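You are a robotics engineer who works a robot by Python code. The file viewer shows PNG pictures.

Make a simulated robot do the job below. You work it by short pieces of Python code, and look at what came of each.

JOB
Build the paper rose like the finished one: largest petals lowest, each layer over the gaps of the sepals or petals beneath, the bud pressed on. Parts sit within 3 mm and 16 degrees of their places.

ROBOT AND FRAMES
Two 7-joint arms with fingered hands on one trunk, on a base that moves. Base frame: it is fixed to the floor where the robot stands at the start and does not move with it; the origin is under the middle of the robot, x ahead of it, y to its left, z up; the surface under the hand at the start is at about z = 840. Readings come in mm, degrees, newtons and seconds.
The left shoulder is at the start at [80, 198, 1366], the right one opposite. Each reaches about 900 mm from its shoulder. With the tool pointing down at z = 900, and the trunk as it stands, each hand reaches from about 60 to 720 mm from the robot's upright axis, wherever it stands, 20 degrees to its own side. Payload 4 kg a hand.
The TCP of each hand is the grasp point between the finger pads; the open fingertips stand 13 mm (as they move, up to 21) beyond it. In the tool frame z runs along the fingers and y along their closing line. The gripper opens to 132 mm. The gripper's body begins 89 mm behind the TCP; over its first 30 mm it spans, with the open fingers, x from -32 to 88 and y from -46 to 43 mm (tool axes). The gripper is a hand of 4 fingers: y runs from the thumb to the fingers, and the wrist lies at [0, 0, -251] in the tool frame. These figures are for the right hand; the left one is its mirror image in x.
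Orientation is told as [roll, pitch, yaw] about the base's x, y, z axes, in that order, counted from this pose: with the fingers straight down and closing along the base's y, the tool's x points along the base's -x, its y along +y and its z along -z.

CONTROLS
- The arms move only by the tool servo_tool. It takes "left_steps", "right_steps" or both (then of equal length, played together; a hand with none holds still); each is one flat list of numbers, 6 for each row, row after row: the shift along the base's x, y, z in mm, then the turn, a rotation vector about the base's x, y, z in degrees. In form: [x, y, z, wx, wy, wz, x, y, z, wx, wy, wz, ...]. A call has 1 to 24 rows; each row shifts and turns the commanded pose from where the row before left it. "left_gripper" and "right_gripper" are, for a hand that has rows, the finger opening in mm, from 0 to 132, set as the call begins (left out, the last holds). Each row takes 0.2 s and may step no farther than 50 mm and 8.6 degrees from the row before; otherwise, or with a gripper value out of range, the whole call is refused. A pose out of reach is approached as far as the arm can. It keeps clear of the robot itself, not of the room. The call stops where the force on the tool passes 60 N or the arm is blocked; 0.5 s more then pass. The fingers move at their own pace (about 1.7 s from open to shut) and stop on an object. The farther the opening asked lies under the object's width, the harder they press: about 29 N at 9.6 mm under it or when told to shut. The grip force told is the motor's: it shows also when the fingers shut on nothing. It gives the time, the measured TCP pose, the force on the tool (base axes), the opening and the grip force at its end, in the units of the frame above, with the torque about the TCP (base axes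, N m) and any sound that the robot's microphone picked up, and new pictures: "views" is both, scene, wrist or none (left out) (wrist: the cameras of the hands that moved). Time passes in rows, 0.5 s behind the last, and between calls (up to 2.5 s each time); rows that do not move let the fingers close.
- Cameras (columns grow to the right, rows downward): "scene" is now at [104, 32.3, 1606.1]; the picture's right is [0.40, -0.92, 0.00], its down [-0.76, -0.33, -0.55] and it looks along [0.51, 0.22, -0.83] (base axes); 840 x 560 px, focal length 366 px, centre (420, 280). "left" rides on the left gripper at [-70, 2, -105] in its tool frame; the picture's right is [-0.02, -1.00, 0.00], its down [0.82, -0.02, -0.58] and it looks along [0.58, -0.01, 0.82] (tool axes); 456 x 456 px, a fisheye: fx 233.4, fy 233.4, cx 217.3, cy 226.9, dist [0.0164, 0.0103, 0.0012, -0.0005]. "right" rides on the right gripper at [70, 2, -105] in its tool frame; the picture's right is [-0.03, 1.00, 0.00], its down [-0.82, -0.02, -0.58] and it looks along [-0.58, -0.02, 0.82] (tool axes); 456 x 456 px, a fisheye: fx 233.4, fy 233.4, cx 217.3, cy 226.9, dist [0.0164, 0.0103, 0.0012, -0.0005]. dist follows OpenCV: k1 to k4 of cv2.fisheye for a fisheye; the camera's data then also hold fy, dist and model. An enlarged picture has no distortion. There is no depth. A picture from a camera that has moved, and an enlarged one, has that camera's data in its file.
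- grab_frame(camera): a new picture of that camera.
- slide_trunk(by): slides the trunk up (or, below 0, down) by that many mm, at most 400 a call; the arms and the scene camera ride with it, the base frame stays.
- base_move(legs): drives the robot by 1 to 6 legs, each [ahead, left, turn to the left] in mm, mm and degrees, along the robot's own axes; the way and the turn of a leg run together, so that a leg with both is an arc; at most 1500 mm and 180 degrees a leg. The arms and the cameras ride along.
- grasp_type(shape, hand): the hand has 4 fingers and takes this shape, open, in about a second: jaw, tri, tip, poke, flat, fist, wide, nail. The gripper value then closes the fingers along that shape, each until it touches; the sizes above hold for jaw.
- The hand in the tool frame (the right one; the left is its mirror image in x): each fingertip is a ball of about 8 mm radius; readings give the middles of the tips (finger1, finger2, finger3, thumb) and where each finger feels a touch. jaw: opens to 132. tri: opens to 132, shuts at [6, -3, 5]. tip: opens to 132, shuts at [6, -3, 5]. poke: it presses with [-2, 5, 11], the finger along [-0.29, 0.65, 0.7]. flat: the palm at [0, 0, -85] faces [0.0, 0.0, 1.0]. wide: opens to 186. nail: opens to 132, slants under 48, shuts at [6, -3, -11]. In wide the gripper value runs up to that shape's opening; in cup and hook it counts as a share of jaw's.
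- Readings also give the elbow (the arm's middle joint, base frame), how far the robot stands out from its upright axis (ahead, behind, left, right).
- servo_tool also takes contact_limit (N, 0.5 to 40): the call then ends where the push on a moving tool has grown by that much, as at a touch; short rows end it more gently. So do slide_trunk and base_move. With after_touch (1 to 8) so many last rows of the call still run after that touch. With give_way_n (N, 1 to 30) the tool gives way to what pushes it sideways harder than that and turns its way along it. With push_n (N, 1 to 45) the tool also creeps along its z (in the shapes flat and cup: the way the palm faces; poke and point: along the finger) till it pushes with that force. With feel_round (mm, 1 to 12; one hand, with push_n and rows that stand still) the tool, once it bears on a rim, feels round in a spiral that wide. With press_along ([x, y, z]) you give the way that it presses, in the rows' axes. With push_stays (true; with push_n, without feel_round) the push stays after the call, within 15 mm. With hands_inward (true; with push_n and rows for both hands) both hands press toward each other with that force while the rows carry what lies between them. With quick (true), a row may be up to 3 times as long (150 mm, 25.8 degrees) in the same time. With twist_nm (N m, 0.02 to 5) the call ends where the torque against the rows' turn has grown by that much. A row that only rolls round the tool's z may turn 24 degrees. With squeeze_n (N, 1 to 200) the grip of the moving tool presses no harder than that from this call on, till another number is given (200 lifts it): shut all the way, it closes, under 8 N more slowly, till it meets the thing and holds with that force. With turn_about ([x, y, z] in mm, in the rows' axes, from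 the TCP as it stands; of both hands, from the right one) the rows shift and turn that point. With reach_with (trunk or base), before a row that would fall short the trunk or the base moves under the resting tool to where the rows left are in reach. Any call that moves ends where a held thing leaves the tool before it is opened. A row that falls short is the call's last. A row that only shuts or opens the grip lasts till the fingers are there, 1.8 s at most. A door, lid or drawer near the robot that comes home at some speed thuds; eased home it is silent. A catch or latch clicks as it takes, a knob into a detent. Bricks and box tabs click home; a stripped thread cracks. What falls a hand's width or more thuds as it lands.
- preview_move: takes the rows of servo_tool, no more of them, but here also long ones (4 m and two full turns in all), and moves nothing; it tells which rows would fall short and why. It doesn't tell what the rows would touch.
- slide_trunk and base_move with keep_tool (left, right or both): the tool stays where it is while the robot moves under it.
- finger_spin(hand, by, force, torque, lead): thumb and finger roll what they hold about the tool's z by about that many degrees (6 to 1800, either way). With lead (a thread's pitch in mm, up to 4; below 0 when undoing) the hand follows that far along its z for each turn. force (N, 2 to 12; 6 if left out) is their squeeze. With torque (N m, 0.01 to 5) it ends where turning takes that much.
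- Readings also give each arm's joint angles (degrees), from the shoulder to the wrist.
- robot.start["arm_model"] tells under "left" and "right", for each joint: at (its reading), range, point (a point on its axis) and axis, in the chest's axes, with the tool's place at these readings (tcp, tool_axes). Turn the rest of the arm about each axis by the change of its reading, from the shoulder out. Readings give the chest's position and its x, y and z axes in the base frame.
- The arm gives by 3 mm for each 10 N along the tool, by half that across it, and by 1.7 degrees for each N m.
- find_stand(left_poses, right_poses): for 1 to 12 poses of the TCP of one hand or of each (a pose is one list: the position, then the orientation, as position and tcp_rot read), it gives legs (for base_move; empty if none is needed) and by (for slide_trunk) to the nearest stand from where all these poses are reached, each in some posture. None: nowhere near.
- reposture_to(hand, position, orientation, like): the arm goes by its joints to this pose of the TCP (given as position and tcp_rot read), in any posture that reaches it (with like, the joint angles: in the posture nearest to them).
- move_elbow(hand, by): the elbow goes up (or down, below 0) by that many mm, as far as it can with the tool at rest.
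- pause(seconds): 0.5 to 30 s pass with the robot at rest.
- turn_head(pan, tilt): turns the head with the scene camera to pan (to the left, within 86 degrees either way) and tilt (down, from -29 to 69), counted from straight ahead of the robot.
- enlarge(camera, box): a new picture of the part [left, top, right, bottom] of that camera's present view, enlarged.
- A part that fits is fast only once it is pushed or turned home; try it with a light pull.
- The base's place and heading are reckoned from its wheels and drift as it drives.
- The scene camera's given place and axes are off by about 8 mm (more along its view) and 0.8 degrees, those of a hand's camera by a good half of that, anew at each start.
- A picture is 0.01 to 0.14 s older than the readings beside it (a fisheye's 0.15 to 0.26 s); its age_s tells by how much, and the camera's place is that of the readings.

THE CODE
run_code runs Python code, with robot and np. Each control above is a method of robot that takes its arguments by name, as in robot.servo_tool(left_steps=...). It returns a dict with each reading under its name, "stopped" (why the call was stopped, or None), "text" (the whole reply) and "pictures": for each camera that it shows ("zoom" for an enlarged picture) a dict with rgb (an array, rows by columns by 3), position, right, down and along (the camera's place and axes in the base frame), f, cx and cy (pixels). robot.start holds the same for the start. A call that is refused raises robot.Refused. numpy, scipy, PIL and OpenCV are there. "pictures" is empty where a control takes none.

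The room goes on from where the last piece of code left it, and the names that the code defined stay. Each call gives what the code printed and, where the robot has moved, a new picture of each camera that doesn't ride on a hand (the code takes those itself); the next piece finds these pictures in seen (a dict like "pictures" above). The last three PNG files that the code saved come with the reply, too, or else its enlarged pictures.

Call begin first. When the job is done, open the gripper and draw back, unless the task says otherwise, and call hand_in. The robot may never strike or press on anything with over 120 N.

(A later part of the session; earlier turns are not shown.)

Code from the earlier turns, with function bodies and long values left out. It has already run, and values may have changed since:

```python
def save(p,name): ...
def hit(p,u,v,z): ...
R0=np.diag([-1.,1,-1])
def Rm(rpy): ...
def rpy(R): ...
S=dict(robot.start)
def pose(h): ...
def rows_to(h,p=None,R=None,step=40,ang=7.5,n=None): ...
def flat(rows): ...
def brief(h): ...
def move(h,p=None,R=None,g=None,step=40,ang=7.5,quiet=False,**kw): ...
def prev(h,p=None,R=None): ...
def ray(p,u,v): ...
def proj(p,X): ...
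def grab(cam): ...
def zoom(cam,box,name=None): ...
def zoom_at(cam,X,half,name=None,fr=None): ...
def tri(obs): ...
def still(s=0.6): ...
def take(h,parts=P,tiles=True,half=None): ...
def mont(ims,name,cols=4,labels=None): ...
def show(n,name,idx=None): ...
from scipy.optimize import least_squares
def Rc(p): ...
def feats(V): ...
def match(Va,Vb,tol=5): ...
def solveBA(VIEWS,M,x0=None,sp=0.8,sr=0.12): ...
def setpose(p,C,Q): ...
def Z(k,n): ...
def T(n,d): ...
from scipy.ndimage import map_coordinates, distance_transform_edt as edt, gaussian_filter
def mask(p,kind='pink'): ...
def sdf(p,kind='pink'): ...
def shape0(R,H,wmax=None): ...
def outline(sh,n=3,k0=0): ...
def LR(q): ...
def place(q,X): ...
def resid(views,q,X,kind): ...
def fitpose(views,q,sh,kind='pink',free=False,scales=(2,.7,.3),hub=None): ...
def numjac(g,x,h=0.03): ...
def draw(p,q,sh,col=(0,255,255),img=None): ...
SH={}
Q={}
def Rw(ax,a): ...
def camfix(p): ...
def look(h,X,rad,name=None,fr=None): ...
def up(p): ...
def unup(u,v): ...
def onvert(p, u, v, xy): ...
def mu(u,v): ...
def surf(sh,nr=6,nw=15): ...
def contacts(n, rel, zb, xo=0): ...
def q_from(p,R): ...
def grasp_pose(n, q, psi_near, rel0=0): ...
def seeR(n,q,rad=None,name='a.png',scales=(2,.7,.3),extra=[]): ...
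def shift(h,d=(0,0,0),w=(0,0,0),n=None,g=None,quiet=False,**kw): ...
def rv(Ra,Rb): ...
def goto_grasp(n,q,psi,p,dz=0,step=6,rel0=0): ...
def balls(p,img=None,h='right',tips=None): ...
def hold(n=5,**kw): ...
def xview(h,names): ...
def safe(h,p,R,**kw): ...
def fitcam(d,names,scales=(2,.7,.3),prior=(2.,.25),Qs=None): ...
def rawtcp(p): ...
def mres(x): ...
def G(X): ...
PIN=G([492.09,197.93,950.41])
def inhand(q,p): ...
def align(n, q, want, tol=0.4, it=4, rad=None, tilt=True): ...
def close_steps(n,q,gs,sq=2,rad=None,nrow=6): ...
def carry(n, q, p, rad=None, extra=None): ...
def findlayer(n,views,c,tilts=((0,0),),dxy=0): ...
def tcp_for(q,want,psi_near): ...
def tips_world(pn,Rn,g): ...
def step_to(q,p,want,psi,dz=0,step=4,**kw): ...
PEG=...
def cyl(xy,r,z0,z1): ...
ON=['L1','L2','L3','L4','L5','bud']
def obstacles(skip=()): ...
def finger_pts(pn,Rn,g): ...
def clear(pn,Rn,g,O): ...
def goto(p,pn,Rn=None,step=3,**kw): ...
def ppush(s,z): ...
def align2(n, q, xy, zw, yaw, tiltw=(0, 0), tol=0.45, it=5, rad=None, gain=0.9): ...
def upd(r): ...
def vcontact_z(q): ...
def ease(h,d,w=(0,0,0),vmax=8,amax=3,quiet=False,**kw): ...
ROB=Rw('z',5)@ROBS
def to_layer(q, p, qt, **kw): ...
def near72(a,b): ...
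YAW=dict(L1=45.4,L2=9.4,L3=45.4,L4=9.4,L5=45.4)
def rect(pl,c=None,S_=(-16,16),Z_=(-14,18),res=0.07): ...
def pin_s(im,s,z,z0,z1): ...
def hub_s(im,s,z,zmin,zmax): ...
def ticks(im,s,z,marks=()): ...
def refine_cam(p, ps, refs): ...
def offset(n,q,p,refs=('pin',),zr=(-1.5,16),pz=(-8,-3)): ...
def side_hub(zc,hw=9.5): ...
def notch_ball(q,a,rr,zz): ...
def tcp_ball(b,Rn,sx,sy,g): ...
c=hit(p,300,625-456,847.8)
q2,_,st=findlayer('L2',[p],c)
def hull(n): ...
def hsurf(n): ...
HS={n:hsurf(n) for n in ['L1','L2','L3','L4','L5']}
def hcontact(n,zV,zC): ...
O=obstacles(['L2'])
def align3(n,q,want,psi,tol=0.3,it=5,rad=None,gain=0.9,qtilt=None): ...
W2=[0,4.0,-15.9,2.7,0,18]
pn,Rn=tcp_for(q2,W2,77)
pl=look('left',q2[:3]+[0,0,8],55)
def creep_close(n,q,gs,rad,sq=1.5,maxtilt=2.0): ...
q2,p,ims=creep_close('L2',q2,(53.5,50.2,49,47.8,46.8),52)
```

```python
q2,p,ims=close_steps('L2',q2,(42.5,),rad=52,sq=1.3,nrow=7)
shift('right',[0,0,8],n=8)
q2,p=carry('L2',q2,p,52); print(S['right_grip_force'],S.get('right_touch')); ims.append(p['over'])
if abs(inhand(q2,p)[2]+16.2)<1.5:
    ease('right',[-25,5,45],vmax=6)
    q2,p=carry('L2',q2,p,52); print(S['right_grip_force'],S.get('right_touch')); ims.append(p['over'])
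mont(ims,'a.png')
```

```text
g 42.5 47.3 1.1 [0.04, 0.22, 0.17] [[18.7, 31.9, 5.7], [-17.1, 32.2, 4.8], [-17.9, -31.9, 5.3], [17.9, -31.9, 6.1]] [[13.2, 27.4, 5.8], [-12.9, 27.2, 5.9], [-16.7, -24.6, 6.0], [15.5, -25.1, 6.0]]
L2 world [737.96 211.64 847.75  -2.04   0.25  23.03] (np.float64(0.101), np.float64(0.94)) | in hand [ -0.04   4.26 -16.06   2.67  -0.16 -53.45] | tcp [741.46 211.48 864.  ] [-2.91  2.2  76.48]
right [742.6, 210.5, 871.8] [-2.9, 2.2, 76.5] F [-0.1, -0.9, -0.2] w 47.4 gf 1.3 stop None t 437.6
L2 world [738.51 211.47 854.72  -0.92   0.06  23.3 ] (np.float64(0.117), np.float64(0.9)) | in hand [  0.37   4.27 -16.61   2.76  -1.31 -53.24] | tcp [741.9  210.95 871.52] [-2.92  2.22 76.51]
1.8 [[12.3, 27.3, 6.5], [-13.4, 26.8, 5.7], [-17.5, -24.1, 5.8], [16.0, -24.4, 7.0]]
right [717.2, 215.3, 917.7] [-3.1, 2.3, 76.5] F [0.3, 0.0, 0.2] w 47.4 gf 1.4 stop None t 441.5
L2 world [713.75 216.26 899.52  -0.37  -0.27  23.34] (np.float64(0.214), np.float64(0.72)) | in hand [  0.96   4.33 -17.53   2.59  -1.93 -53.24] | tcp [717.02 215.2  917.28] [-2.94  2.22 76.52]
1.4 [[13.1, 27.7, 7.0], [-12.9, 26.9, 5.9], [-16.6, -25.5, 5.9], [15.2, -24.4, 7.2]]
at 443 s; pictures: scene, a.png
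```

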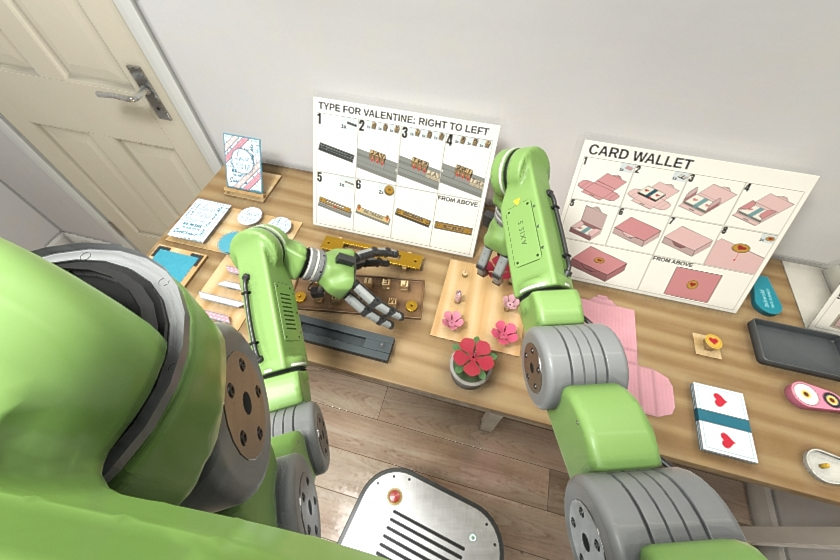

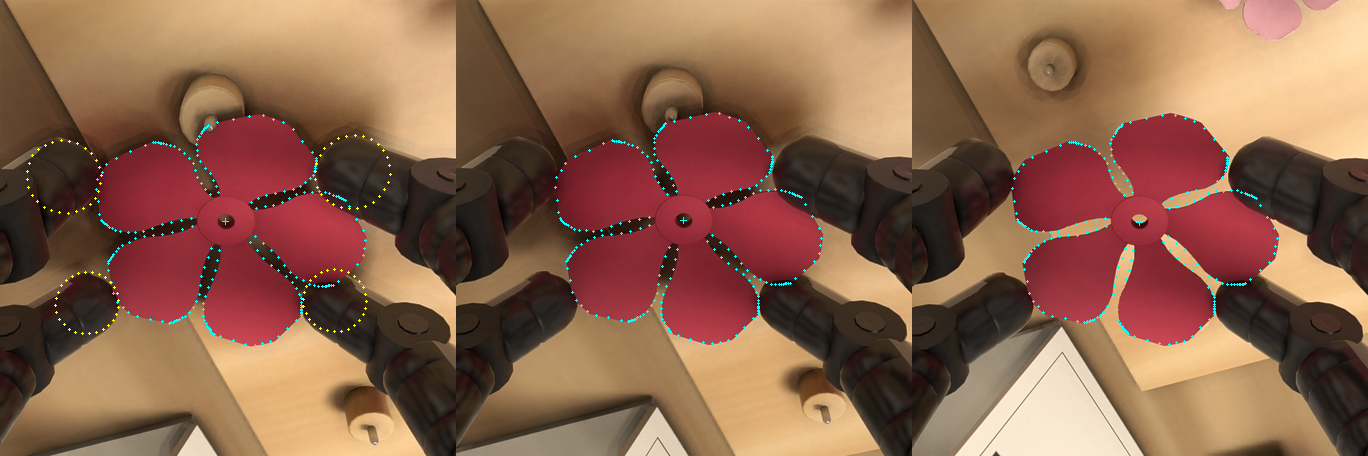

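```python
def fitb(views,q,sh,kind='pink',scales=(2,.7,.3)):
    X=outline(sh,n=4); x=np.r_[q,0.]
    for sc in scales:
        def g(x):
            r=resid(views,x[:6],X,kind)-x[6]; return np.r_[np.sign(r)*sc*np.sqrt(np.log1p((r/sc)**2)),x[6]*(10 if sc>1 else 0.5)]
        x=least_squares(g,x,jac=lambda x:numjac(g,x),max_nfev=25).x
    r=resid(views,x[:6],X,kind)-x[6]
    return x[:6],sh,(float(np.median(abs(r)).round(3)),float((abs(r)<.4).mean().round(2)),float(x[6].round(2)))
def seeR(n,q,rad=None,name='a.png',scales=(2,.7,.3),extra=[],wait=0.6):
    if wait: still(wait)
    f=grab('right'); rad=rad or np.hypot(*SH[n][-1,:2])*1.3+3
    p=look('right',place(q,np.array([[0,0,SH[n][-1,2]/2]]))[0],rad,None,f)
    q2,_,st=fitb([p]+extra,q,SH[n],scales=scales)
    pt,Rt=p['tcpm']; ih=inhand(q2,p); ih[5]=near72(ih[5],18)
    print(n,'world',q2.round(2),st,'| in hand',ih.round(2),'| tcp',pt.round(1),rpy(Rt).round(1))
    p['over']=draw(p,q2,SH[n]); p['full']=f['rgb']
    return q2,p
def carry(n,q,p,rad=None):
    ih=inhand(q,p); still(0.7); pt,Rt=pose('right')
    return seeR(n,q_from(pt+Rt@R0@ih[:3],Rt@R0@LR(ih)),rad=rad,wait=0)
qq,_,st=fitb([p],q2,SH['L2']); print(inhand(qq,p).round(2),st)
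r=upd(robot.slide_trunk(by=55))
safe('left',[495,335,944],ROB)
q2,p=carry('L2',q2,p,52)
YAW['L2']=10.5
to_layer(q2,p,np.array([620,205,966,0,0,q2[5]-45]),vmax=14,amax=5)
q2,p=carry('L2',q2,p,52)
to_layer(q2,p,np.array([PIN[0],PIN[1],PIN[2]+3.7+9,0,0,near72(YAW['L2'],q2[5]-39)]),vmax=14,amax=5)
q2,p,off,zb,ims=offset('L2',q2,p,refs=('pin','L1')); print(S.get('right_touch'),S['right_joint angles'])
mont(ims,'a.png')
```

```text
[ -0.17   4.27 -15.62   2.49  -2.02 -53.3 ] (0.072, 0.94, 0.42)
left [492.6, 335.5, 945.2] [-0.3, 55.0, 94.9] F [-0.3, 0.0, -0.2] w 132.0 gf 0.0 stop None t 445.1
L2 world [714.14 216.3  956.43  -0.07  -0.83  23.21] (0.111, 0.92, 0.39) | in hand [  0.     4.24 -15.82   2.09  -2.34  18.65] | tcp [717.6 216.1 972.4] [-2.9  2.2 76.5]
right [620.7, 202.0, 981.5] [-2.4, 2.6, 31.9] F [0.3, 0.3, 0.0] w 47.3 gf 1.4 stop None t 449.2
L2 world [618.3  204.45 965.88  -0.68   0.12 -21.22] (0.093, 0.9, 0.42) | in hand [ -0.26   4.32 -15.99   1.91  -2.13  18.8 ] | tcp [621.1 201.9 982. ] [-2.4  2.6 31.9]
right [493.6, 195.0, 976.3] [-1.8, 2.3, -8.4] F [0.1, -0.6, -0.5] w 47.2 gf 1.4 stop None t 453.7
L2 world [494.72 198.64 958.5   -0.48   0.64 -61.54] (0.539, 0.43, -0.13) | in hand [  0.71   4.38 -18.     1.24  -1.68  18.76] | tcp [494.2 194.9 976.6] [-1.8  2.2 -8.3]
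left: pin -1.65 hub -2.42 w 11.8 bottom 9.0 | right lat -1.12 (raw -0.96, cam shift [-0.1   0.18 -0.23], n 70) | off [0.72 1.01] | by right only [ 1.88  0.79 10.55] F [0.25, -0.22, -0.04] gf 0.4
[[12.6, 28.0, 8.4], [-13.2, 26.3, 6.6], [-17.1, -23.7, 6.6], [15.8, -24.8, 7.0]] [-38.0, -17.3, 64.8, 65.3, 114.1, 155.3, 70.4]
at 454 s; pictures: scene, a.png
```

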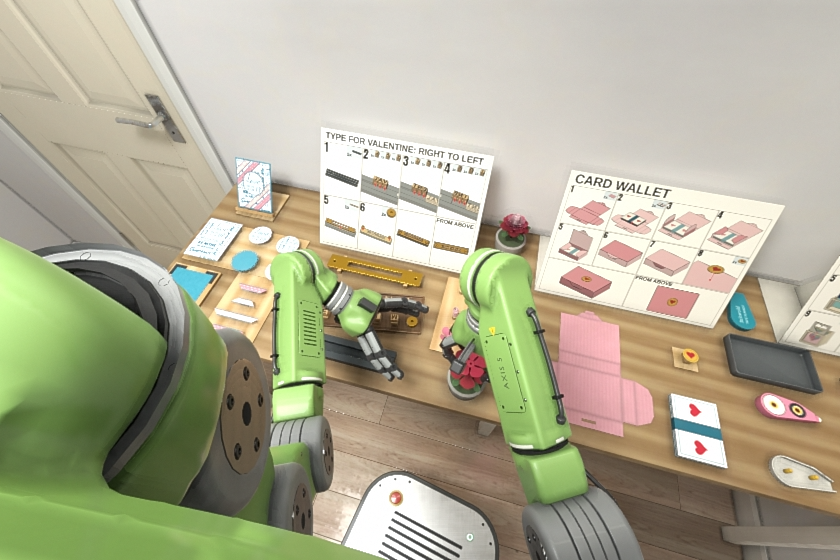

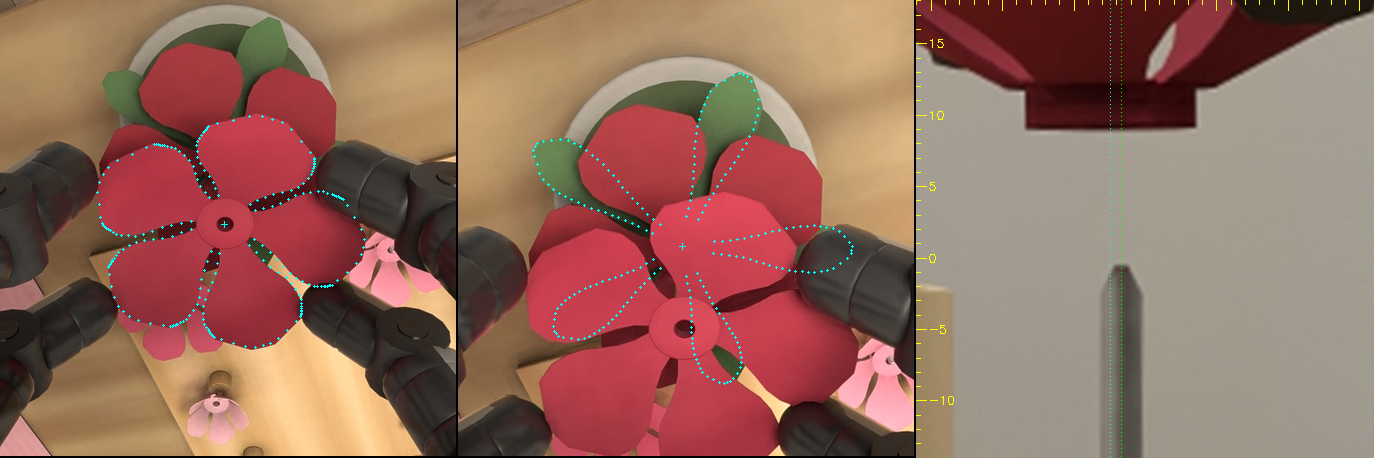

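```python
def thread(n,q,p,off,zb,ZT,refs,depth=6,tol=0.75):
    shift('right',[-off[0]*.9,-off[1]*.9,-(zb-ZT-1.8)],n=7,quiet=True)
    for i in range(4):
        q,p,off,zb,ims=offset(n,q,p,refs=refs)
        if np.linalg.norm(off)<tol: break
        shift('right',[-off[0]*.75,-off[1]*.75,max(0,1.2-(zb-ZT))],n=2,quiet=True)
    else: return q,p,off,zb,ims
    shift('right',[-off[0]*.6,-off[1]*.6,-(zb-ZT)-depth],n=9,quiet=True)
    q,p,off,zb,im2=offset(n,q,p,refs=refs,zr=(-11,10),pz=(-13.5,-10.5)); print(S.get('right_touch'))
    return q,p,off,zb,ims+im2
ZT=-0.45; SP=-1.65
q2,p,off,zb,ims=thread('L2',q2,p,off,zb,ZT,('pin','L1'))
mont(ims,'a.png',cols=3)
```

```text
L2 world [494.25 197.72 951.27  -0.7    0.7  -61.9 ] (0.257, 0.57, 0.01) | in hand [  0.26   4.39 -17.21   1.    -1.68  18.37] | tcp [494.1 193.8 968.6] [-1.8  2.3 -8.3]
left: pin -1.79 hub -2.44 w 11.7 bottom 1.3 | right lat 0.58 (raw 0.06, cam shift [-0.04 -0.52 -0.13], n 73) | off [ 0.69 -0.7 ] | by right only [ 1.46 -0.83  3.42] F [-0.25, -0.04, 0.02] gf 1.9
L2 world [492.87 197.93 951.64  -0.64   0.61 -61.98] (0.183, 0.64, 0.02) | in hand [  0.22   4.36 -17.15   1.04  -1.71  18.35] | tcp [492.8 194.1 968.9] [-1.8  2.2 -8.4]
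left: pin -1.72 hub -1.17 w 11.7 bottom 0.9 | right lat 0.35 (raw 0.07, cam shift [-0.06 -0.26 -0.45], n 72) | off [-0.53 -0.26] | by right only [ 0.07 -0.36  3.47] F [-0.08, -0.13, -0.18] gf 1.4
L2 world [480.41 196.94 954.62 -28.62  14.63 -71.24] (1.069, 0.27, -1.24) | in hand [-13.57   2.1   -6.78 -28.57   8.21   8.65] | tcp [493.8 193.1 960.9] [-1.8  2.3 -8.4]
left: pin -1.72 hub nan w nan bottom nan | right lat 2.51 (raw 2.97, cam shift [-1.03  0.62 -0.29], n 51) | off [nan nan] | by right only [-13.36  -0.47   6.61] F [0.04, 0.09, -0.13] gf 0.1
None
at 461 s; pictures: scene, a.png
```

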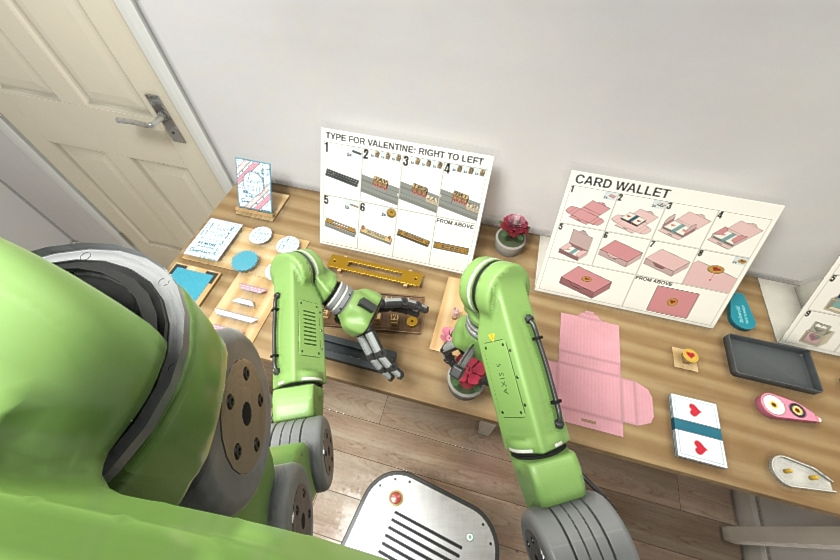

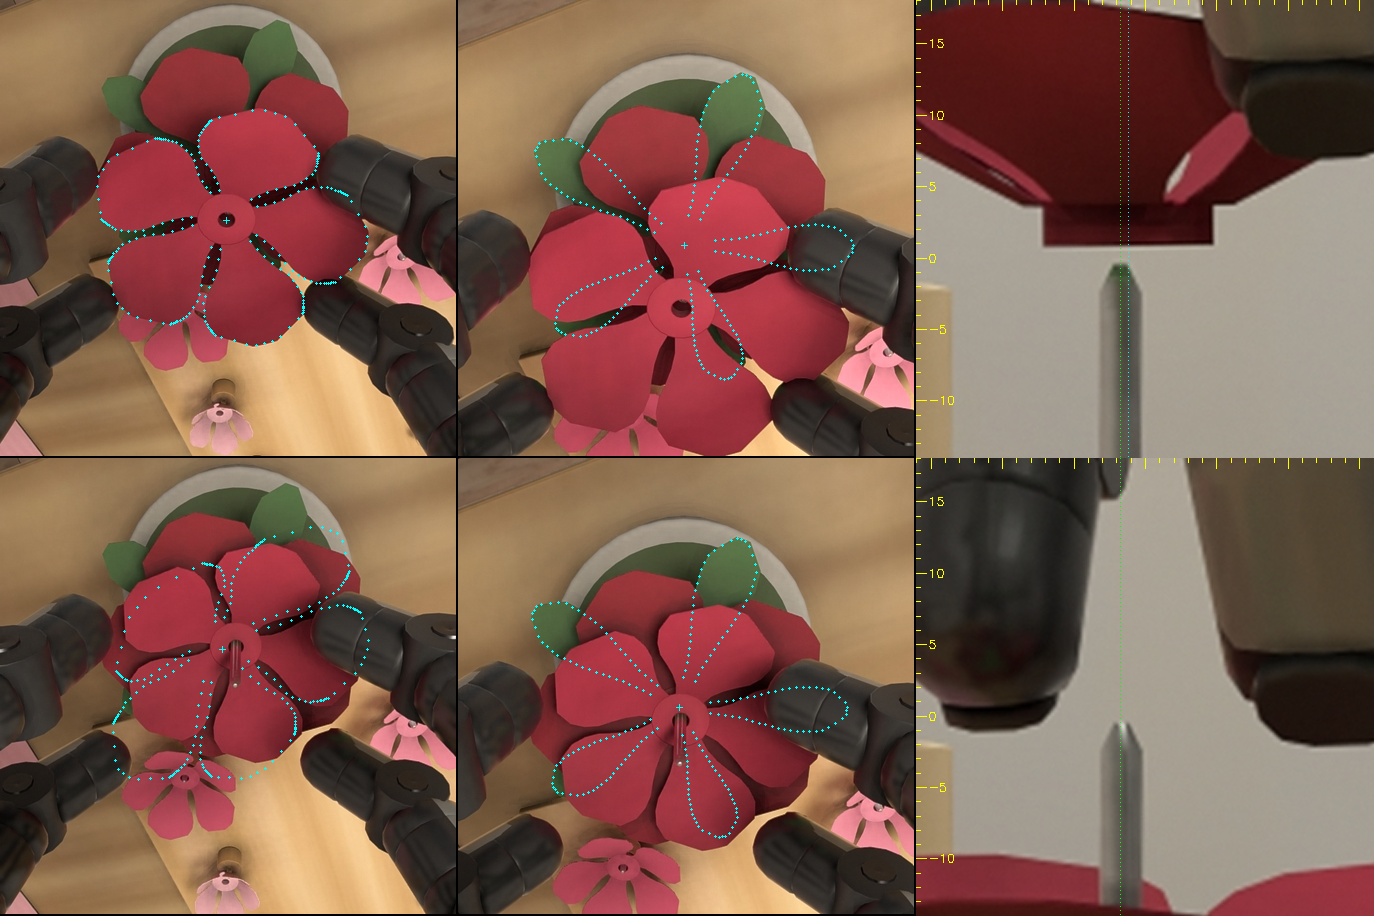

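```python
def outline_n(sh,n=3,k0=0):
    P_=np.vstack([sh[k0:],(sh[k0:]*[1,-1,1])[::-1]]); t=(np.arange(n)+.5)/n
    Q_=(P_[:-1,None]*(1-t)[None,:,None]+P_[1:,None]*t[None,:,None]).reshape(-1,3); D=np.repeat(P_[1:]-P_[:-1],n,0)
    ok=np.repeat(np.linalg.norm(P_[1:]-P_[:-1],axis=1)>0.3,n); Q_=Q_[ok]; D=D[ok]/np.linalg.norm(D[ok],axis=1)[:,None]
    return np.vstack([Q_@Rw('z',72*k).T for k in range(5)]),np.vstack([D@Rw('z',72*k).T for k in range(5)])
def grad(p):
    if 'grad' not in p:
        I=np.log(p['rgb'].astype(np.float32)+25); I=gaussian_filter(I,(0.9,0.9,0)); p['grad']=np.gradient(I,axis=(0,1))
    return p['grad']
def edges(p,W,Dw,rng):
    uv=proj(p,W); t=proj(p,W+Dw*0.2)-uv; t/=np.linalg.norm(t,axis=1)[:,None]+1e-9; nrm=np.c_[t[:,1],-t[:,0]]
    s=np.arange(-rng,rng+.01,0.5); S_=uv[:,None]+s[None,:,None]*nrm[:,None]-.5; gy,gx=grad(p)
    g=np.sqrt(sum((map_coordinates(gx[...,c],[S_[...,1],S_[...,0]],order=1)*nrm[:,0:1]+map_coordinates(gy[...,c],[S_[...,1],S_[...,0]],order=1)*nrm[:,1:2])**2 for c in range(3)))
    gw=np.minimum(g,0.12+0.15*g)*np.exp(-(s/rng)**2)[None]; k=np.clip(gw.argmax(1),1,len(s)-2); i=np.arange(len(k))
    for _ in range(3): k=np.clip(k+np.where(g[i,k+1]>g[i,k],1,np.where(g[i,k-1]>g[i,k],-1,0)),1,len(s)-2)
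    a,b,c=g[i,k-1],g[i,k],g[i,k+1]; sub=np.clip(0.5*(a-c)/(a-2*b+c-1e-9),-1,1)*0.5
    return uv+(s[k]+sub)[:,None]*nrm,nrm,np.clip(b/0.04,0,1)*(b>0.012),b
def fite(views,q,n,k0=0,rngs=(8,5,3,2),prior=None):
    X,D=outline_n(SH[n],4,k0); q=np.array(q,float); q0=q.copy()
    for rng in rngs:
        for it in range(2):
            E=[edges(p,place(q,X),D@LR(q).T,rng) for p in views]
            def r_(x): 
                W=place(x,X); return np.concatenate([((proj(p,W)-e[0])*e[1]).sum(1) for p,e in zip(views,E)])
            w=np.concatenate([e[2] for e in E]); sc=max(0.6,rng/4)
            for _ in range(4):
                r=r_(q); ww=w/(1+(r/sc)**2); J=numjac(r_,q); A=(J*ww[:,None]).T@J; b=(J*ww[:,None]).T@r
                if prior is not None: A=A+np.diag(prior); b=b+np.array(prior)*(q-q0)
                q=q-np.linalg.solve(A+1e-6*np.eye(6),b)
    r=r_(q); return q,(float(np.median(abs(r[w>0])).round(2)),float(((abs(r)<1)&(w>0)).mean().round(2)))
def seated(n,z,p):
    X,D=outline_n(SH[n],2,2); best=[]
    for y in np.arange(0,72,1.5):
        q=np.array([*PIN[:2],z,0,0,y]); e=edges(p,place(q,X),D@LR(q).T,3); best.append((np.minimum(e[3],0.08).mean(),y))
    y=max(best)[1]; return fite([p],[*PIN[:2],z,0,0,y],n,k0=1)
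hold(4,right_gripper=70)
shift('right',[0,0,20],n=5)
still(); p=look('right',[*PIN[:2],928],48); pl=look('left',PIN+[0,0,-16],46)
q2,st=seated('L2',924.3,p); print(q2.round(2),st)
qa,st=fite([p],Q['L1'],'L1',k0=5,rngs=(5,3,2),prior=[1,1,1,1,1,0]); print('L1',qa.round(2),st)
mont([draw(p,q2,SH['L2']),up(pl)],'a.png')
```

```text
right [493.5, 192.7, 980.6] [-1.8, 2.2, -8.3] F [-0.4, 0.5, 0.1] w 70.1 gf 0.1 stop None t 464.1
[493.3  197.96 924.45  -0.05  -0.04   8.27] (0.38, 0.87)
L1 [492.49 197.81 921.39  -0.08  -0.11 -23.83] (0.14, 0.72)
at 465 s; pictures: scene, a.png
```

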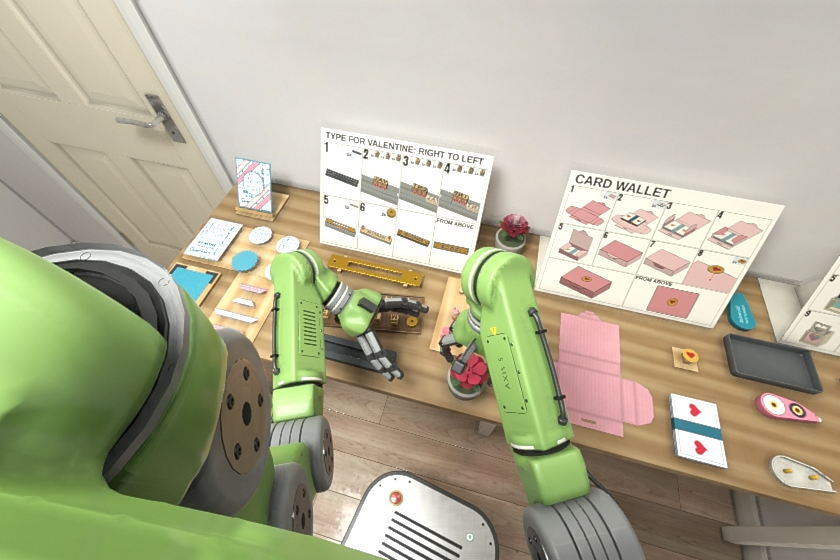

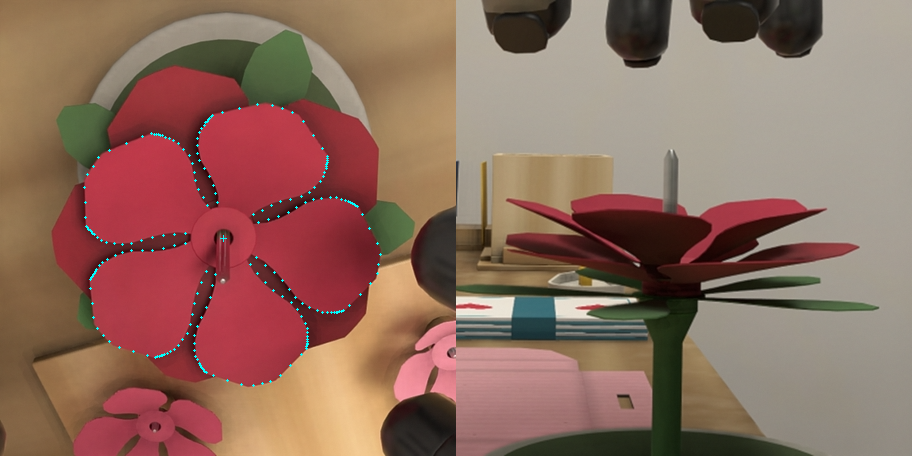

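```python
Q['L2']=q2.copy(); Q['L2'][:5]=[*PIN[:2],924.2,0,0]; ON.remove('L2')
def make_want(n,d=1.0,sgn=1,lift=0.4):
    # tilt and height such that both sides' contacts lie d below the fingertip middles; sgn=+1: petal toward +y
    X0=HS[n]@Rw('z',90).T+[0,0,lift]; tx,z=3.,-(5.3+d+SH[n][-1,2]*0.85)
    for it in range(40):
        X=X0@Rw('x',tx).T+[0,0,z]; o=[]
        for sy in(1,-1):
            d2=64-(X[:,0]-18)**2-(X[:,2]+5.3)**2; ok=d2>0; y=sy*X[ok,1]+np.sqrt(d2[ok]); w=np.exp((y-y.max())/0.08); o.append((y.max(),(X[ok]*w[:,None]).sum(0)/w.sum()))
        eV,eC=o[0][1][2]+5.3+d,o[1][1][2]+5.3+d
        tx-=0.4*np.degrees((eV-eC)/(o[0][1][1]-o[1][1][1])); z-=0.4*(eV+eC)/2
    g=o[0][0]+o[1][0]-16; y=(o[1][0]-o[0][0])/2
    print(n,'contacts',o[0][1].round(1),o[1][1].round(1),'g',round(g,1))
    return [0,round(sgn*y,2),round(z,2),round(sgn*tx,2),0,18*sgn],g
for n in HS: print(make_want(n))
W3,g3=make_want('L3',1.0,-1); O=obstacles(['L3'])
pn,Rn=tcp_for(Q['L3'],W3,-10); print(pn,rpy(Rn),clear(pn,Rn,g3+12,O))
ease('right',[50,-20,0],vmax=20)
safe('right',pn+[0,0,75],Rn,g=g3+12)
safe('right',pn+[0,0,28],Rn,step=10)
q3,p=seeR('L3',Q['L3'],rad=46)
step_to(q3,p,W3,-10,dz=11)
q3,p=seeR('L3',q3,rad=46)
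step_to(q3,p,W3,-10,dz=0,step=2)
q3,p=align3('L3',q3,W3,-10,rad=46)
print(fite([p],q3,'L3',rngs=(4,2)))
mont([p['full'],balls(p,p['over'])],'a.png')
```

```text
L1 contacts [12.2 29.  -6.3] [ 18.9 -33.   -6.3] g 59.4
([0, np.float64(3.26), np.float64(-12.09), np.float64(1.25), 0, 18], np.float64(59.36880558497077))
L2 contacts [12.3 23.5 -6.3] [ 16.9 -29.2  -6.3] g 50.1
([0, np.float64(4.06), np.float64(-16.32), np.float64(2.78), 0, 18], np.float64(50.06616095670125))
L3 contacts [14.9 16.3 -6.3] [ 14.6 -25.5  -6.3] g 40.2
([0, np.float64(4.64), np.float64(-18.97), np.float64(4.83), 0, 18], np.float64(40.2361039577807))
L4 contacts [14.2 12.1 -6.3] [ 13.5 -20.5  -6.3] g 30.1
([0, np.float64(3.93), np.float64(-20.09), np.float64(5.67), 0, 18], np.float64(30.10612619149657))
L5 contacts [14.   8.2 -6.3] [ 12.1 -14.7  -6.3] g 19.1
([0, np.float64(2.45), np.float64(-19.74), np.float64(3.77), 0, 18], np.float64(19.069545186365424))
L3 contacts [14.9 16.3 -6.3] [ 14.6 -25.5  -6.3] g 40.2
[591.50837879 161.28906712 878.02481068] [  4.96621798   0.19988071 -10.54300857] (24.2, 'pegL3')
right [542.1, 172.7, 983.4] [-1.8, 2.3, -8.3] F [0.1, 0.4, 0.7] w 70.1 gf 0.1 stop None t 466.1
right [593.2, 161.7, 952.1] [5.1, 0.4, -10.6] F [0.5, 0.1, -0.6] w 54.5 gf 2.1 stop None t 467.0
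right [588.7, 158.7, 904.7] [4.9, -0.2, -10.6] F [0.3, -0.1, -0.3] w 52.2 gf 0.0 stop None t 468.5
L3 world [590.62 157.91 859.67   0.04   0.03  43.39] (0.045, 1.0, -0.0) | in hand [  1.72  -5.53 -44.46  -4.89   0.02 -17.91] | tcp [589.3 159.9 904.4] [  4.9   0.  -10.7]
delta [  1.93   0.98 -14.48] [-0.06  0.03  0.09]
right [590.7, 160.6, 891.3] [4.9, 0.1, -10.7] F [0.9, -1.0, -0.2] w 52.2 gf 0.0 stop None t 470.2
L3 world [591.03 158.14 858.86  -0.01   0.23  43.36] (0.053, 1.0, 0.0) | in hand [  0.23  -5.88 -31.6   -4.92   0.18 -17.95] | tcp [591.4 161.3 890.8] [  4.9   0.  -10.7]
delta [  0.24  -0.18 -12.69] [-0.06  0.19  0.06]
right [592.2, 162.9, 877.0] [4.9, 0.0, -10.7] F [0.9, 0.6, -0.6] w 52.2 gf 0.0 stop None t 472.7
L3 world [590.35 158.9  859.74  -0.17   0.16  43.37] (0.056, 1.0, 0.0) | in hand [ -0.84  -5.04 -17.43  -5.09   0.11 -17.96] | tcp [591.8 162.2 877.5] [  4.9   0.  -10.7]
L3 world [591.33 158.7  859.04  -0.04   0.11  43.39] (0.055, 0.99, -0.01) | in hand [  0.58  -4.66 -19.08  -4.95   0.06 -17.93] | tcp [591.3 161.8 878.5] [  4.9   0.  -10.7]
L3 world [591.52 157.94 858.6   -0.02   0.1   43.39] (0.054, 1.0, -0.01) | in hand [ -0.59  -4.53 -19.16  -4.95   0.07 -17.92] | tcp [592.6 160.7 878.1] [  4.9   0.  -10.7]
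L3 world [590.97 157.77 858.56  -0.09   0.22  43.42] (0.051, 0.99, -0.01) | in hand [ -0.03  -5.7  -19.42  -5.05   0.11 -17.92] | tcp [591.8 161.7 878.4] [  4.9   0.1 -10.7]
L3 world [590.91 158.33 859.47  -0.09   0.22  43.4 ] (0.056, 1.0, -0.0) | in hand [  0.62  -4.29 -18.39  -5.03   0.12 -17.92] | tcp [590.8 161.1 878.2] [  4.9   0.1 -10.7]
L3 world [591.87 158.22 859.46  -0.09   0.13  43.44] (0.058, 1.0, -0.0) | in hand [ -0.7   -4.92 -19.41  -5.01   0.08 -17.94] | tcp [593.2 161.3 879.2] [  4.9   0.  -10.6]
left over (hand) [-0.7  -0.28 -0.44] [-0.  0.  0.] F [0.12, -0.14, -0.03]
(array([592.15387859, 158.20129661, 859.12315116,  -0.24138766,  -0.00073354,  43.40288749]), (0.44, 0.89))
at 480 s; pictures: scene, a.png
```

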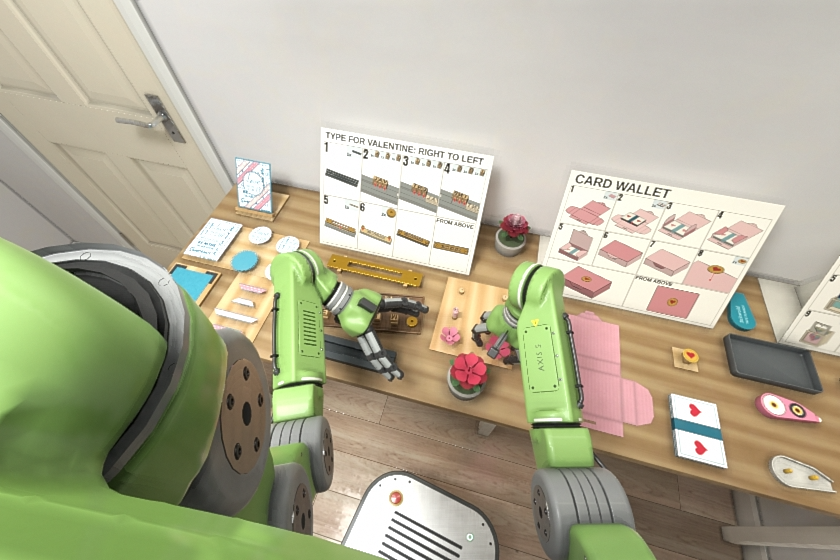

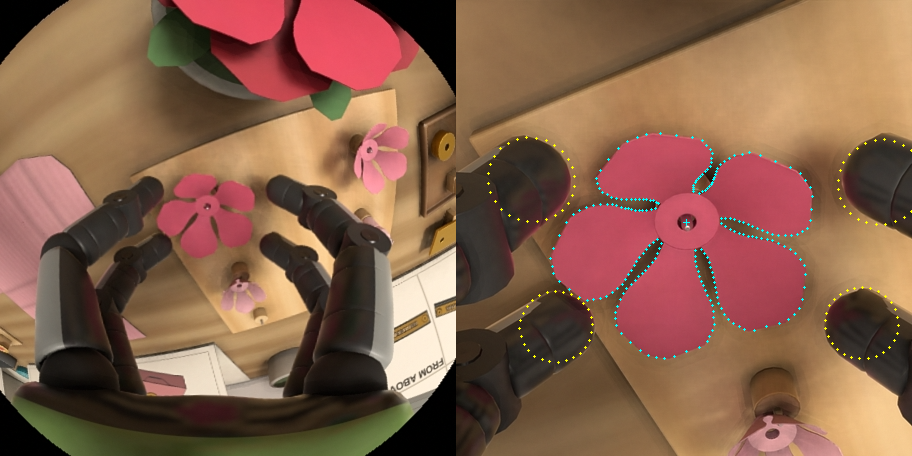

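```python
q3,p=align3('L3',q3,W3,-10,rad=46,gain=0.45,it=8,tol=0.3)
q3,p,ims=creep_close('L3',q3,(g3+3.4,g3+0.1,g3-1.1,g3-2.3,g3-3.3),46)
mont(ims,'a.png')
```

```text
L3 world [591.92 158.2  859.39  -0.1    0.19  43.43] (0.053, 1.0, -0.01) | in hand [ -0.66  -4.93 -19.44  -5.03   0.14 -17.95] | tcp [593.2 161.3 879.2] [  4.9   0.  -10.6]
L3 world [591.87 158.96 859.8    0.     0.15  43.44] (0.055, 1.0, -0.01) | in hand [ -0.3   -4.07 -19.19  -4.91   0.12 -17.91] | tcp [592.6 161.3 879.3] [  4.9   0.  -10.7]
L3 world [591.9  158.96 859.82  -0.05   0.17  43.42] (0.06, 1.0, -0.01) | in hand [ -0.27  -4.07 -19.17  -4.97   0.13 -17.93] | tcp [592.6 161.3 879.3] [  4.9   0.  -10.7]
L3 world [592.12 158.67 859.54  -0.07   0.14  43.41] (0.053, 1.0, -0.0) | in hand [ -0.24  -4.39 -19.48  -4.98   0.09 -17.94] | tcp [592.9 161.3 879.3] [  4.9   0.  -10.7]
L3 world [591.46 158.52 858.88  -0.06   0.12  43.41] (0.061, 0.99, 0.0) | in hand [ -0.11  -4.85 -19.05  -4.96   0.08 -17.92] | tcp [592.2 161.7 878.3] [  4.9   0.  -10.7]
left over (hand) [-0.11 -0.21 -0.08] [-0.  0.  0.] F [0.2, 0.04, -0.26]
L3 world [591.45 158.51 858.87  -0.07   0.15  43.4 ] (0.058, 0.99, -0.0) | in hand [ -0.12  -4.86 -19.06  -4.98   0.11 -17.93] | tcp [592.2 161.7 878.3] [  4.9   0.  -10.7]
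g 43.6361039577807 44.1 0.0 [0.22, -0.07, -0.07] None
L3 world [591.42 158.5  858.91  -0.2    0.16  43.39] (0.061, 1.0, -0.0) | in hand [ -0.15  -4.88 -19.02  -5.1    0.09 -17.95] | tcp [592.2 161.7 878.3] [  4.9   0.  -10.7]
g 40.3361039577807 40.8 0.0 [0.0, -0.15, 0.05] None
L3 world [591.43 158.6  858.86  -0.08   0.15  43.71] (0.064, 0.96, -0.02) | in hand [ -0.16  -4.78 -19.08  -4.99   0.11 -17.63] | tcp [592.2 161.7 878.3] [  4.9   0.  -10.7]
g 39.1361039577807 39.1 0.2 [0.05, 0.05, 0.17] None
L3 world [591.57 158.88 858.95  -0.54   0.53  42.9 ] (0.065, 0.94, -0.02) | in hand [ -0.07  -4.47 -19.02  -5.51   0.4   53.55] | tcp [592.2 161.7 878.3] [  4.9   0.  -10.7]
g 37.9361039577807 39.0 0.1 [0.16, 0.05, 0.13] [[15.0, 21.0, 6.9], [-14.8, 21.0, 7.5], [-15.0, -21.5, 5.9], None]
L3 world [591.21 159.05 858.63  -1.02   0.53  43.52] (0.065, 0.94, -0.03) | in hand [ -0.1   -4.37 -19.19  -5.97   0.31 -17.83] | tcp [591.8 161.7 878.1] [  4.9   0.  -10.7]
HELD
at 495 s; pictures: scene, a.png
```

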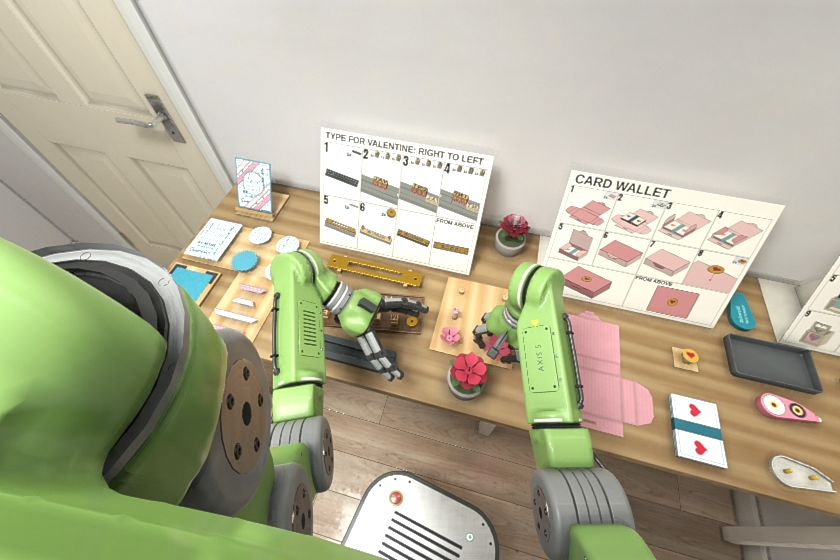

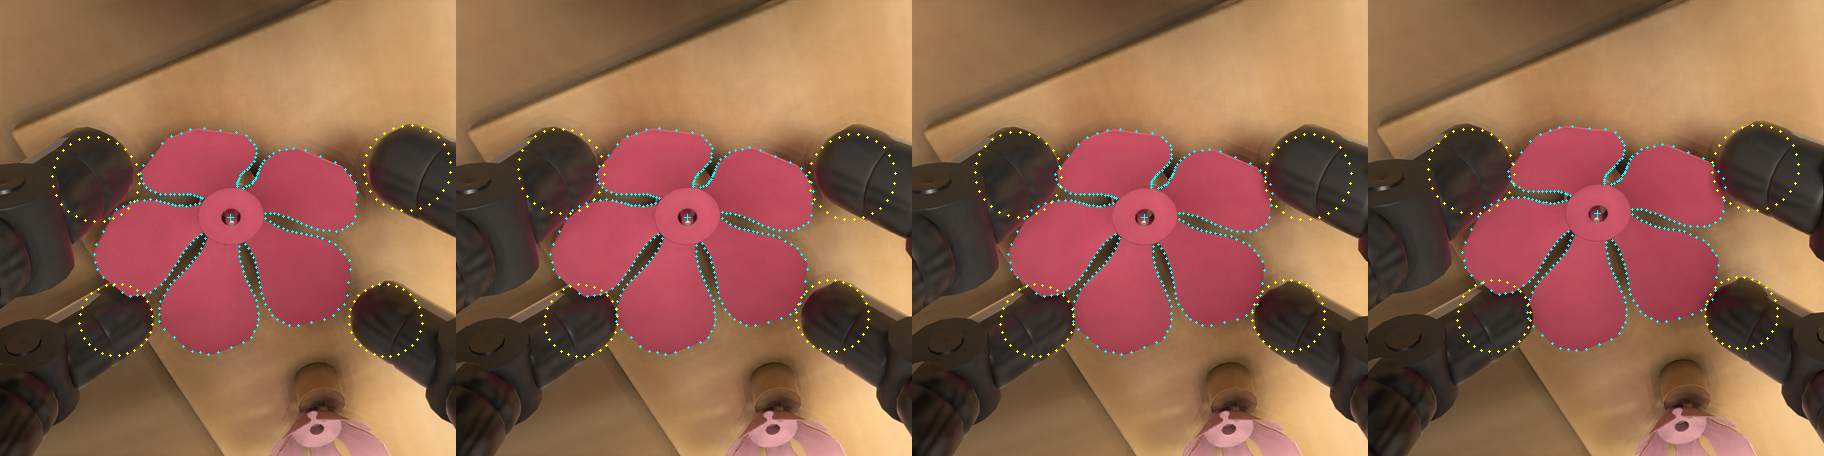

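```python
q3,p,ims=close_steps('L3',q3,(34.5,),rad=46,sq=1.3,nrow=7)
t=S.get('right_touch') or []
if sum(x is not None for x in t)>=3 and abs(inhand(q3,p)[3]+5.5)<2:
    shift('right',[0,0,9],n=6)
    q3,p=carry('L3',q3,p,46); print(S['right_grip_force'],S.get('right_touch')); ims.append(p['over'])
mont(ims,'a.png')
```

```text
g 34.5 37.4 1.4 [-0.02, 0.2, 0.28] [[18.1, 25.5, 5.4], [-18.2, 27.3, 4.7], [-17.9, -27.7, 5.0], [18.1, -27.3, 4.7]] [[15.2, 20.8, 7.5], [-14.7, 21.0, 6.4], [-15.5, -20.6, 6.7], [15.4, -21.2, 5.5]]
L3 world [591.29 158.75 858.85  -1.4    0.54  43.51] (0.072, 0.93, -0.02) | in hand [ -0.03  -4.6  -19.05  -6.35   0.25 -17.83] | tcp [591.9 161.7 878.2] [  4.9   0.  -10.7]
right [591.6, 160.8, 887.2] [4.9, 0.0, -10.7] F [-0.4, -0.5, 0.0] w 37.4 gf 1.3 stop None t 499.2
L3 world [590.6  159.26 866.97  -1.48   0.43  43.52] (0.069, 0.93, -0.0) | in hand [  0.06  -4.58 -19.34  -6.48   0.12 -17.82] | tcp [591.1 162.1 886.6] [  4.9   0.  -10.7]
0.8 [[14.1, 20.7, 7.4], [-14.5, 21.0, 7.3], [-14.7, -20.9, 6.0], [15.1, -20.1, 5.9]]
at 500 s; pictures: scene, a.png
```

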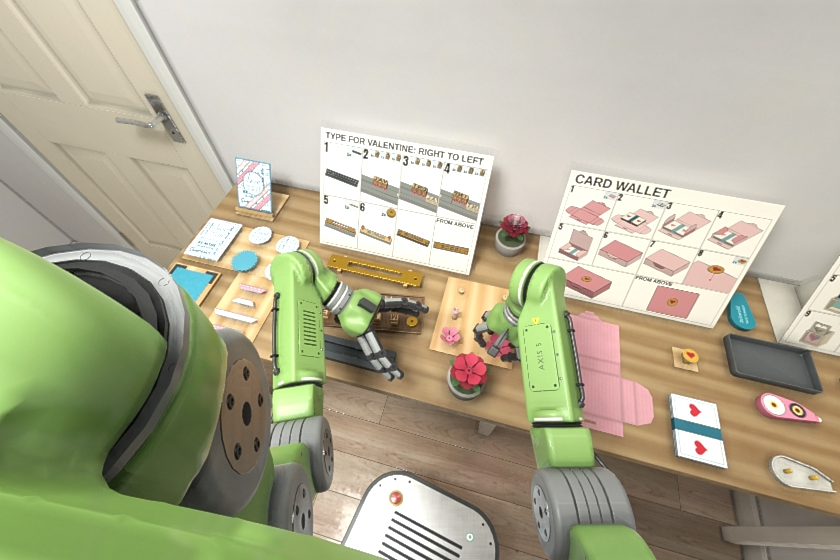

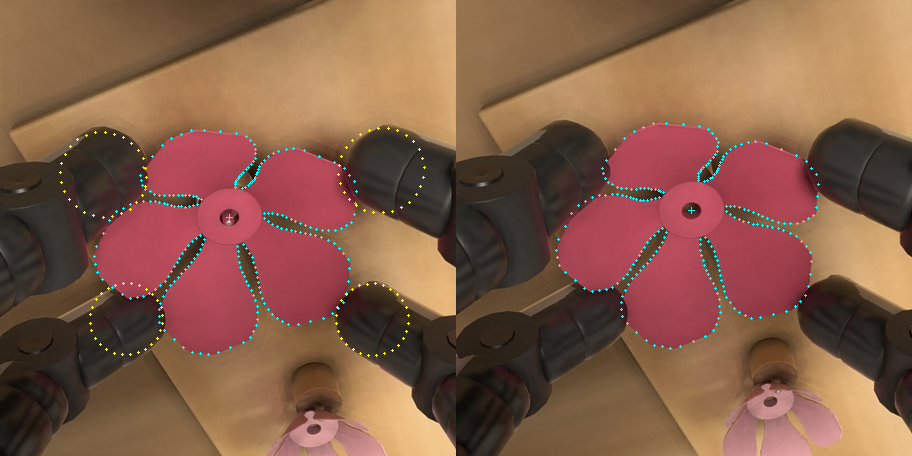

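```python
d=np.r_[PEG['L3']-q3[:2],0]*0.5
shift('right',d+[0,0,-8.0],n=8)
q3,p=carry('L3',q3,p,46); print(S['right_mean force'],S.get('right_touch'))
hold(5,right_gripper=46)
W3b=[0,-4.4,-18.4,-4.8,0,-18]
q3,p=align3('L3',np.r_[Q['L3'][:5],q3[5]],W3b,-10,rad=46,gain=0.5,it=10,tol=0.25)
q3,p,ims=creep_close('L3',q3,(42,38.9,37.8,36.8),46)
mont(ims,'a.png')
```

```text
right [591.4, 160.4, 879.4] [4.9, 0.1, -10.7] F [-0.7, 0.3, 0.1] w 37.3 gf 1.3 stop None t 501.8
L3 world [591.27 157.89 860.06  -1.54   0.56  43.62] (0.07, 0.91, -0.02) | in hand [  0.02  -4.53 -19.43  -6.51   0.22 -17.77] | tcp [591.8 160.7 879.8] [  4.9   0.  -10.6]
[-0.21, -0.01, -0.12] [[14.9, 21.2, 8.0], [-14.7, 20.8, 7.8], [-14.7, -21.5, 6.2], [15.6, -20.5, 6.6]]
L3 world [591.44 157.94 859.33  -0.1    0.15  43.  ] (0.058, 1.0, -0.01) | in hand [  0.13  -4.53 -20.21  -5.02   0.09  53.62] | tcp [591.8 160.7 879.9] [  4.9   0.  -10.6]
L3 world [591.89 157.64 859.37  -0.16   0.18  42.92] (0.06, 1.0, -0.01) | in hand [  0.18  -6.05 -19.9   -5.08   0.07  53.61] | tcp [592.5 161.9 879.7] [  4.9   0.1 -10.7]
L3 world [592.06 157.01 859.15  -0.11   0.16  42.94] (0.06, 1.0, -0.01) | in hand [  0.42  -3.99 -18.74  -5.02   0.1   53.64] | tcp [592.1 159.4 878.2] [  4.9   0.  -10.7]
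L3 world [591.29 158.39 858.51  -0.07   0.17  42.96] (0.06, 0.99, -0.01) | in hand [  0.47  -4.19 -18.07  -5.01   0.08  53.64] | tcp [591.3 161.1 876.9] [  4.9   0.1 -10.7]
L3 world [591.57 157.67 859.72  -0.15   0.1   42.95] (0.059, 1.0, -0.0) | in hand [ -0.29  -5.14 -18.44  -5.05   0.09  53.62] | tcp [592.5 161.1 878.5] [  4.9  -0.  -10.7]
L3 world [593.   157.49 859.67  -0.14   0.1   42.96] (0.058, 0.99, -0.0) | in hand [ -0.04  -4.14 -18.81  -5.08   0.08  53.6 ] | tcp [593.5 160.  878.8] [  4.9  -0.  -10.6]
L3 world [591.76 157.37 859.19  -0.09   0.28  42.91] (0.058, 1.0, -0.0) | in hand [ -0.01  -4.31 -18.13  -5.02   0.15  53.62] | tcp [592.3 160.1 877.6] [  4.9   0.1 -10.7]
left over (hand) [-0.01  0.09  0.27] [-0.  0. -0.] F [0.1, -0.02, -0.29]
L3 world [591.84 157.38 859.13  -0.13   0.25  42.9 ] (0.059, 0.99, -0.01) | in hand [  0.02  -4.31 -18.19  -5.05   0.11  53.61] | tcp [592.4 160.1 877.6] [  4.9   0.1 -10.7]
g 42 41.8 0.0 [0.12, 0.04, 0.08] None
L3 world [591.84 157.31 859.13  -0.04   0.23  42.97] (0.057, 0.99, -0.01) | in hand [ -0.    -4.43 -18.18  -4.96   0.11  53.68] | tcp [592.4 160.1 877.6] [  4.9   0.1 -10.7]
g 38.9 39.2 0.0 [-0.1, 0.16, 0.1] None
L3 world [591.7  157.25 859.17  -0.47   0.26  42.54] (0.069, 0.94, -0.02) | in hand [ -0.14  -4.52 -18.14  -5.39   0.06  53.25] | tcp [592.4 160.1 877.6] [  4.9   0.1 -10.7]
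g 37.8 37.8 0.1 [0.08, 0.14, 0.37] [[15.2, 21.1, 6.0], [-15.4, 22.0, 6.6], [-14.9, -20.6, 5.3], [15.1, -21.0, 5.3]]
L3 world [591.64 157.25 859.18  -1.31  -0.68  42.61] (0.068, 0.94, -0.01) | in hand [ -0.09  -4.51 -18.07  -6.04  -1.03  53.36] | tcp [592.3 160.1 877.6] [  4.9   0.1 -10.7]
HELD
at 519 s; pictures: scene, a.png
```

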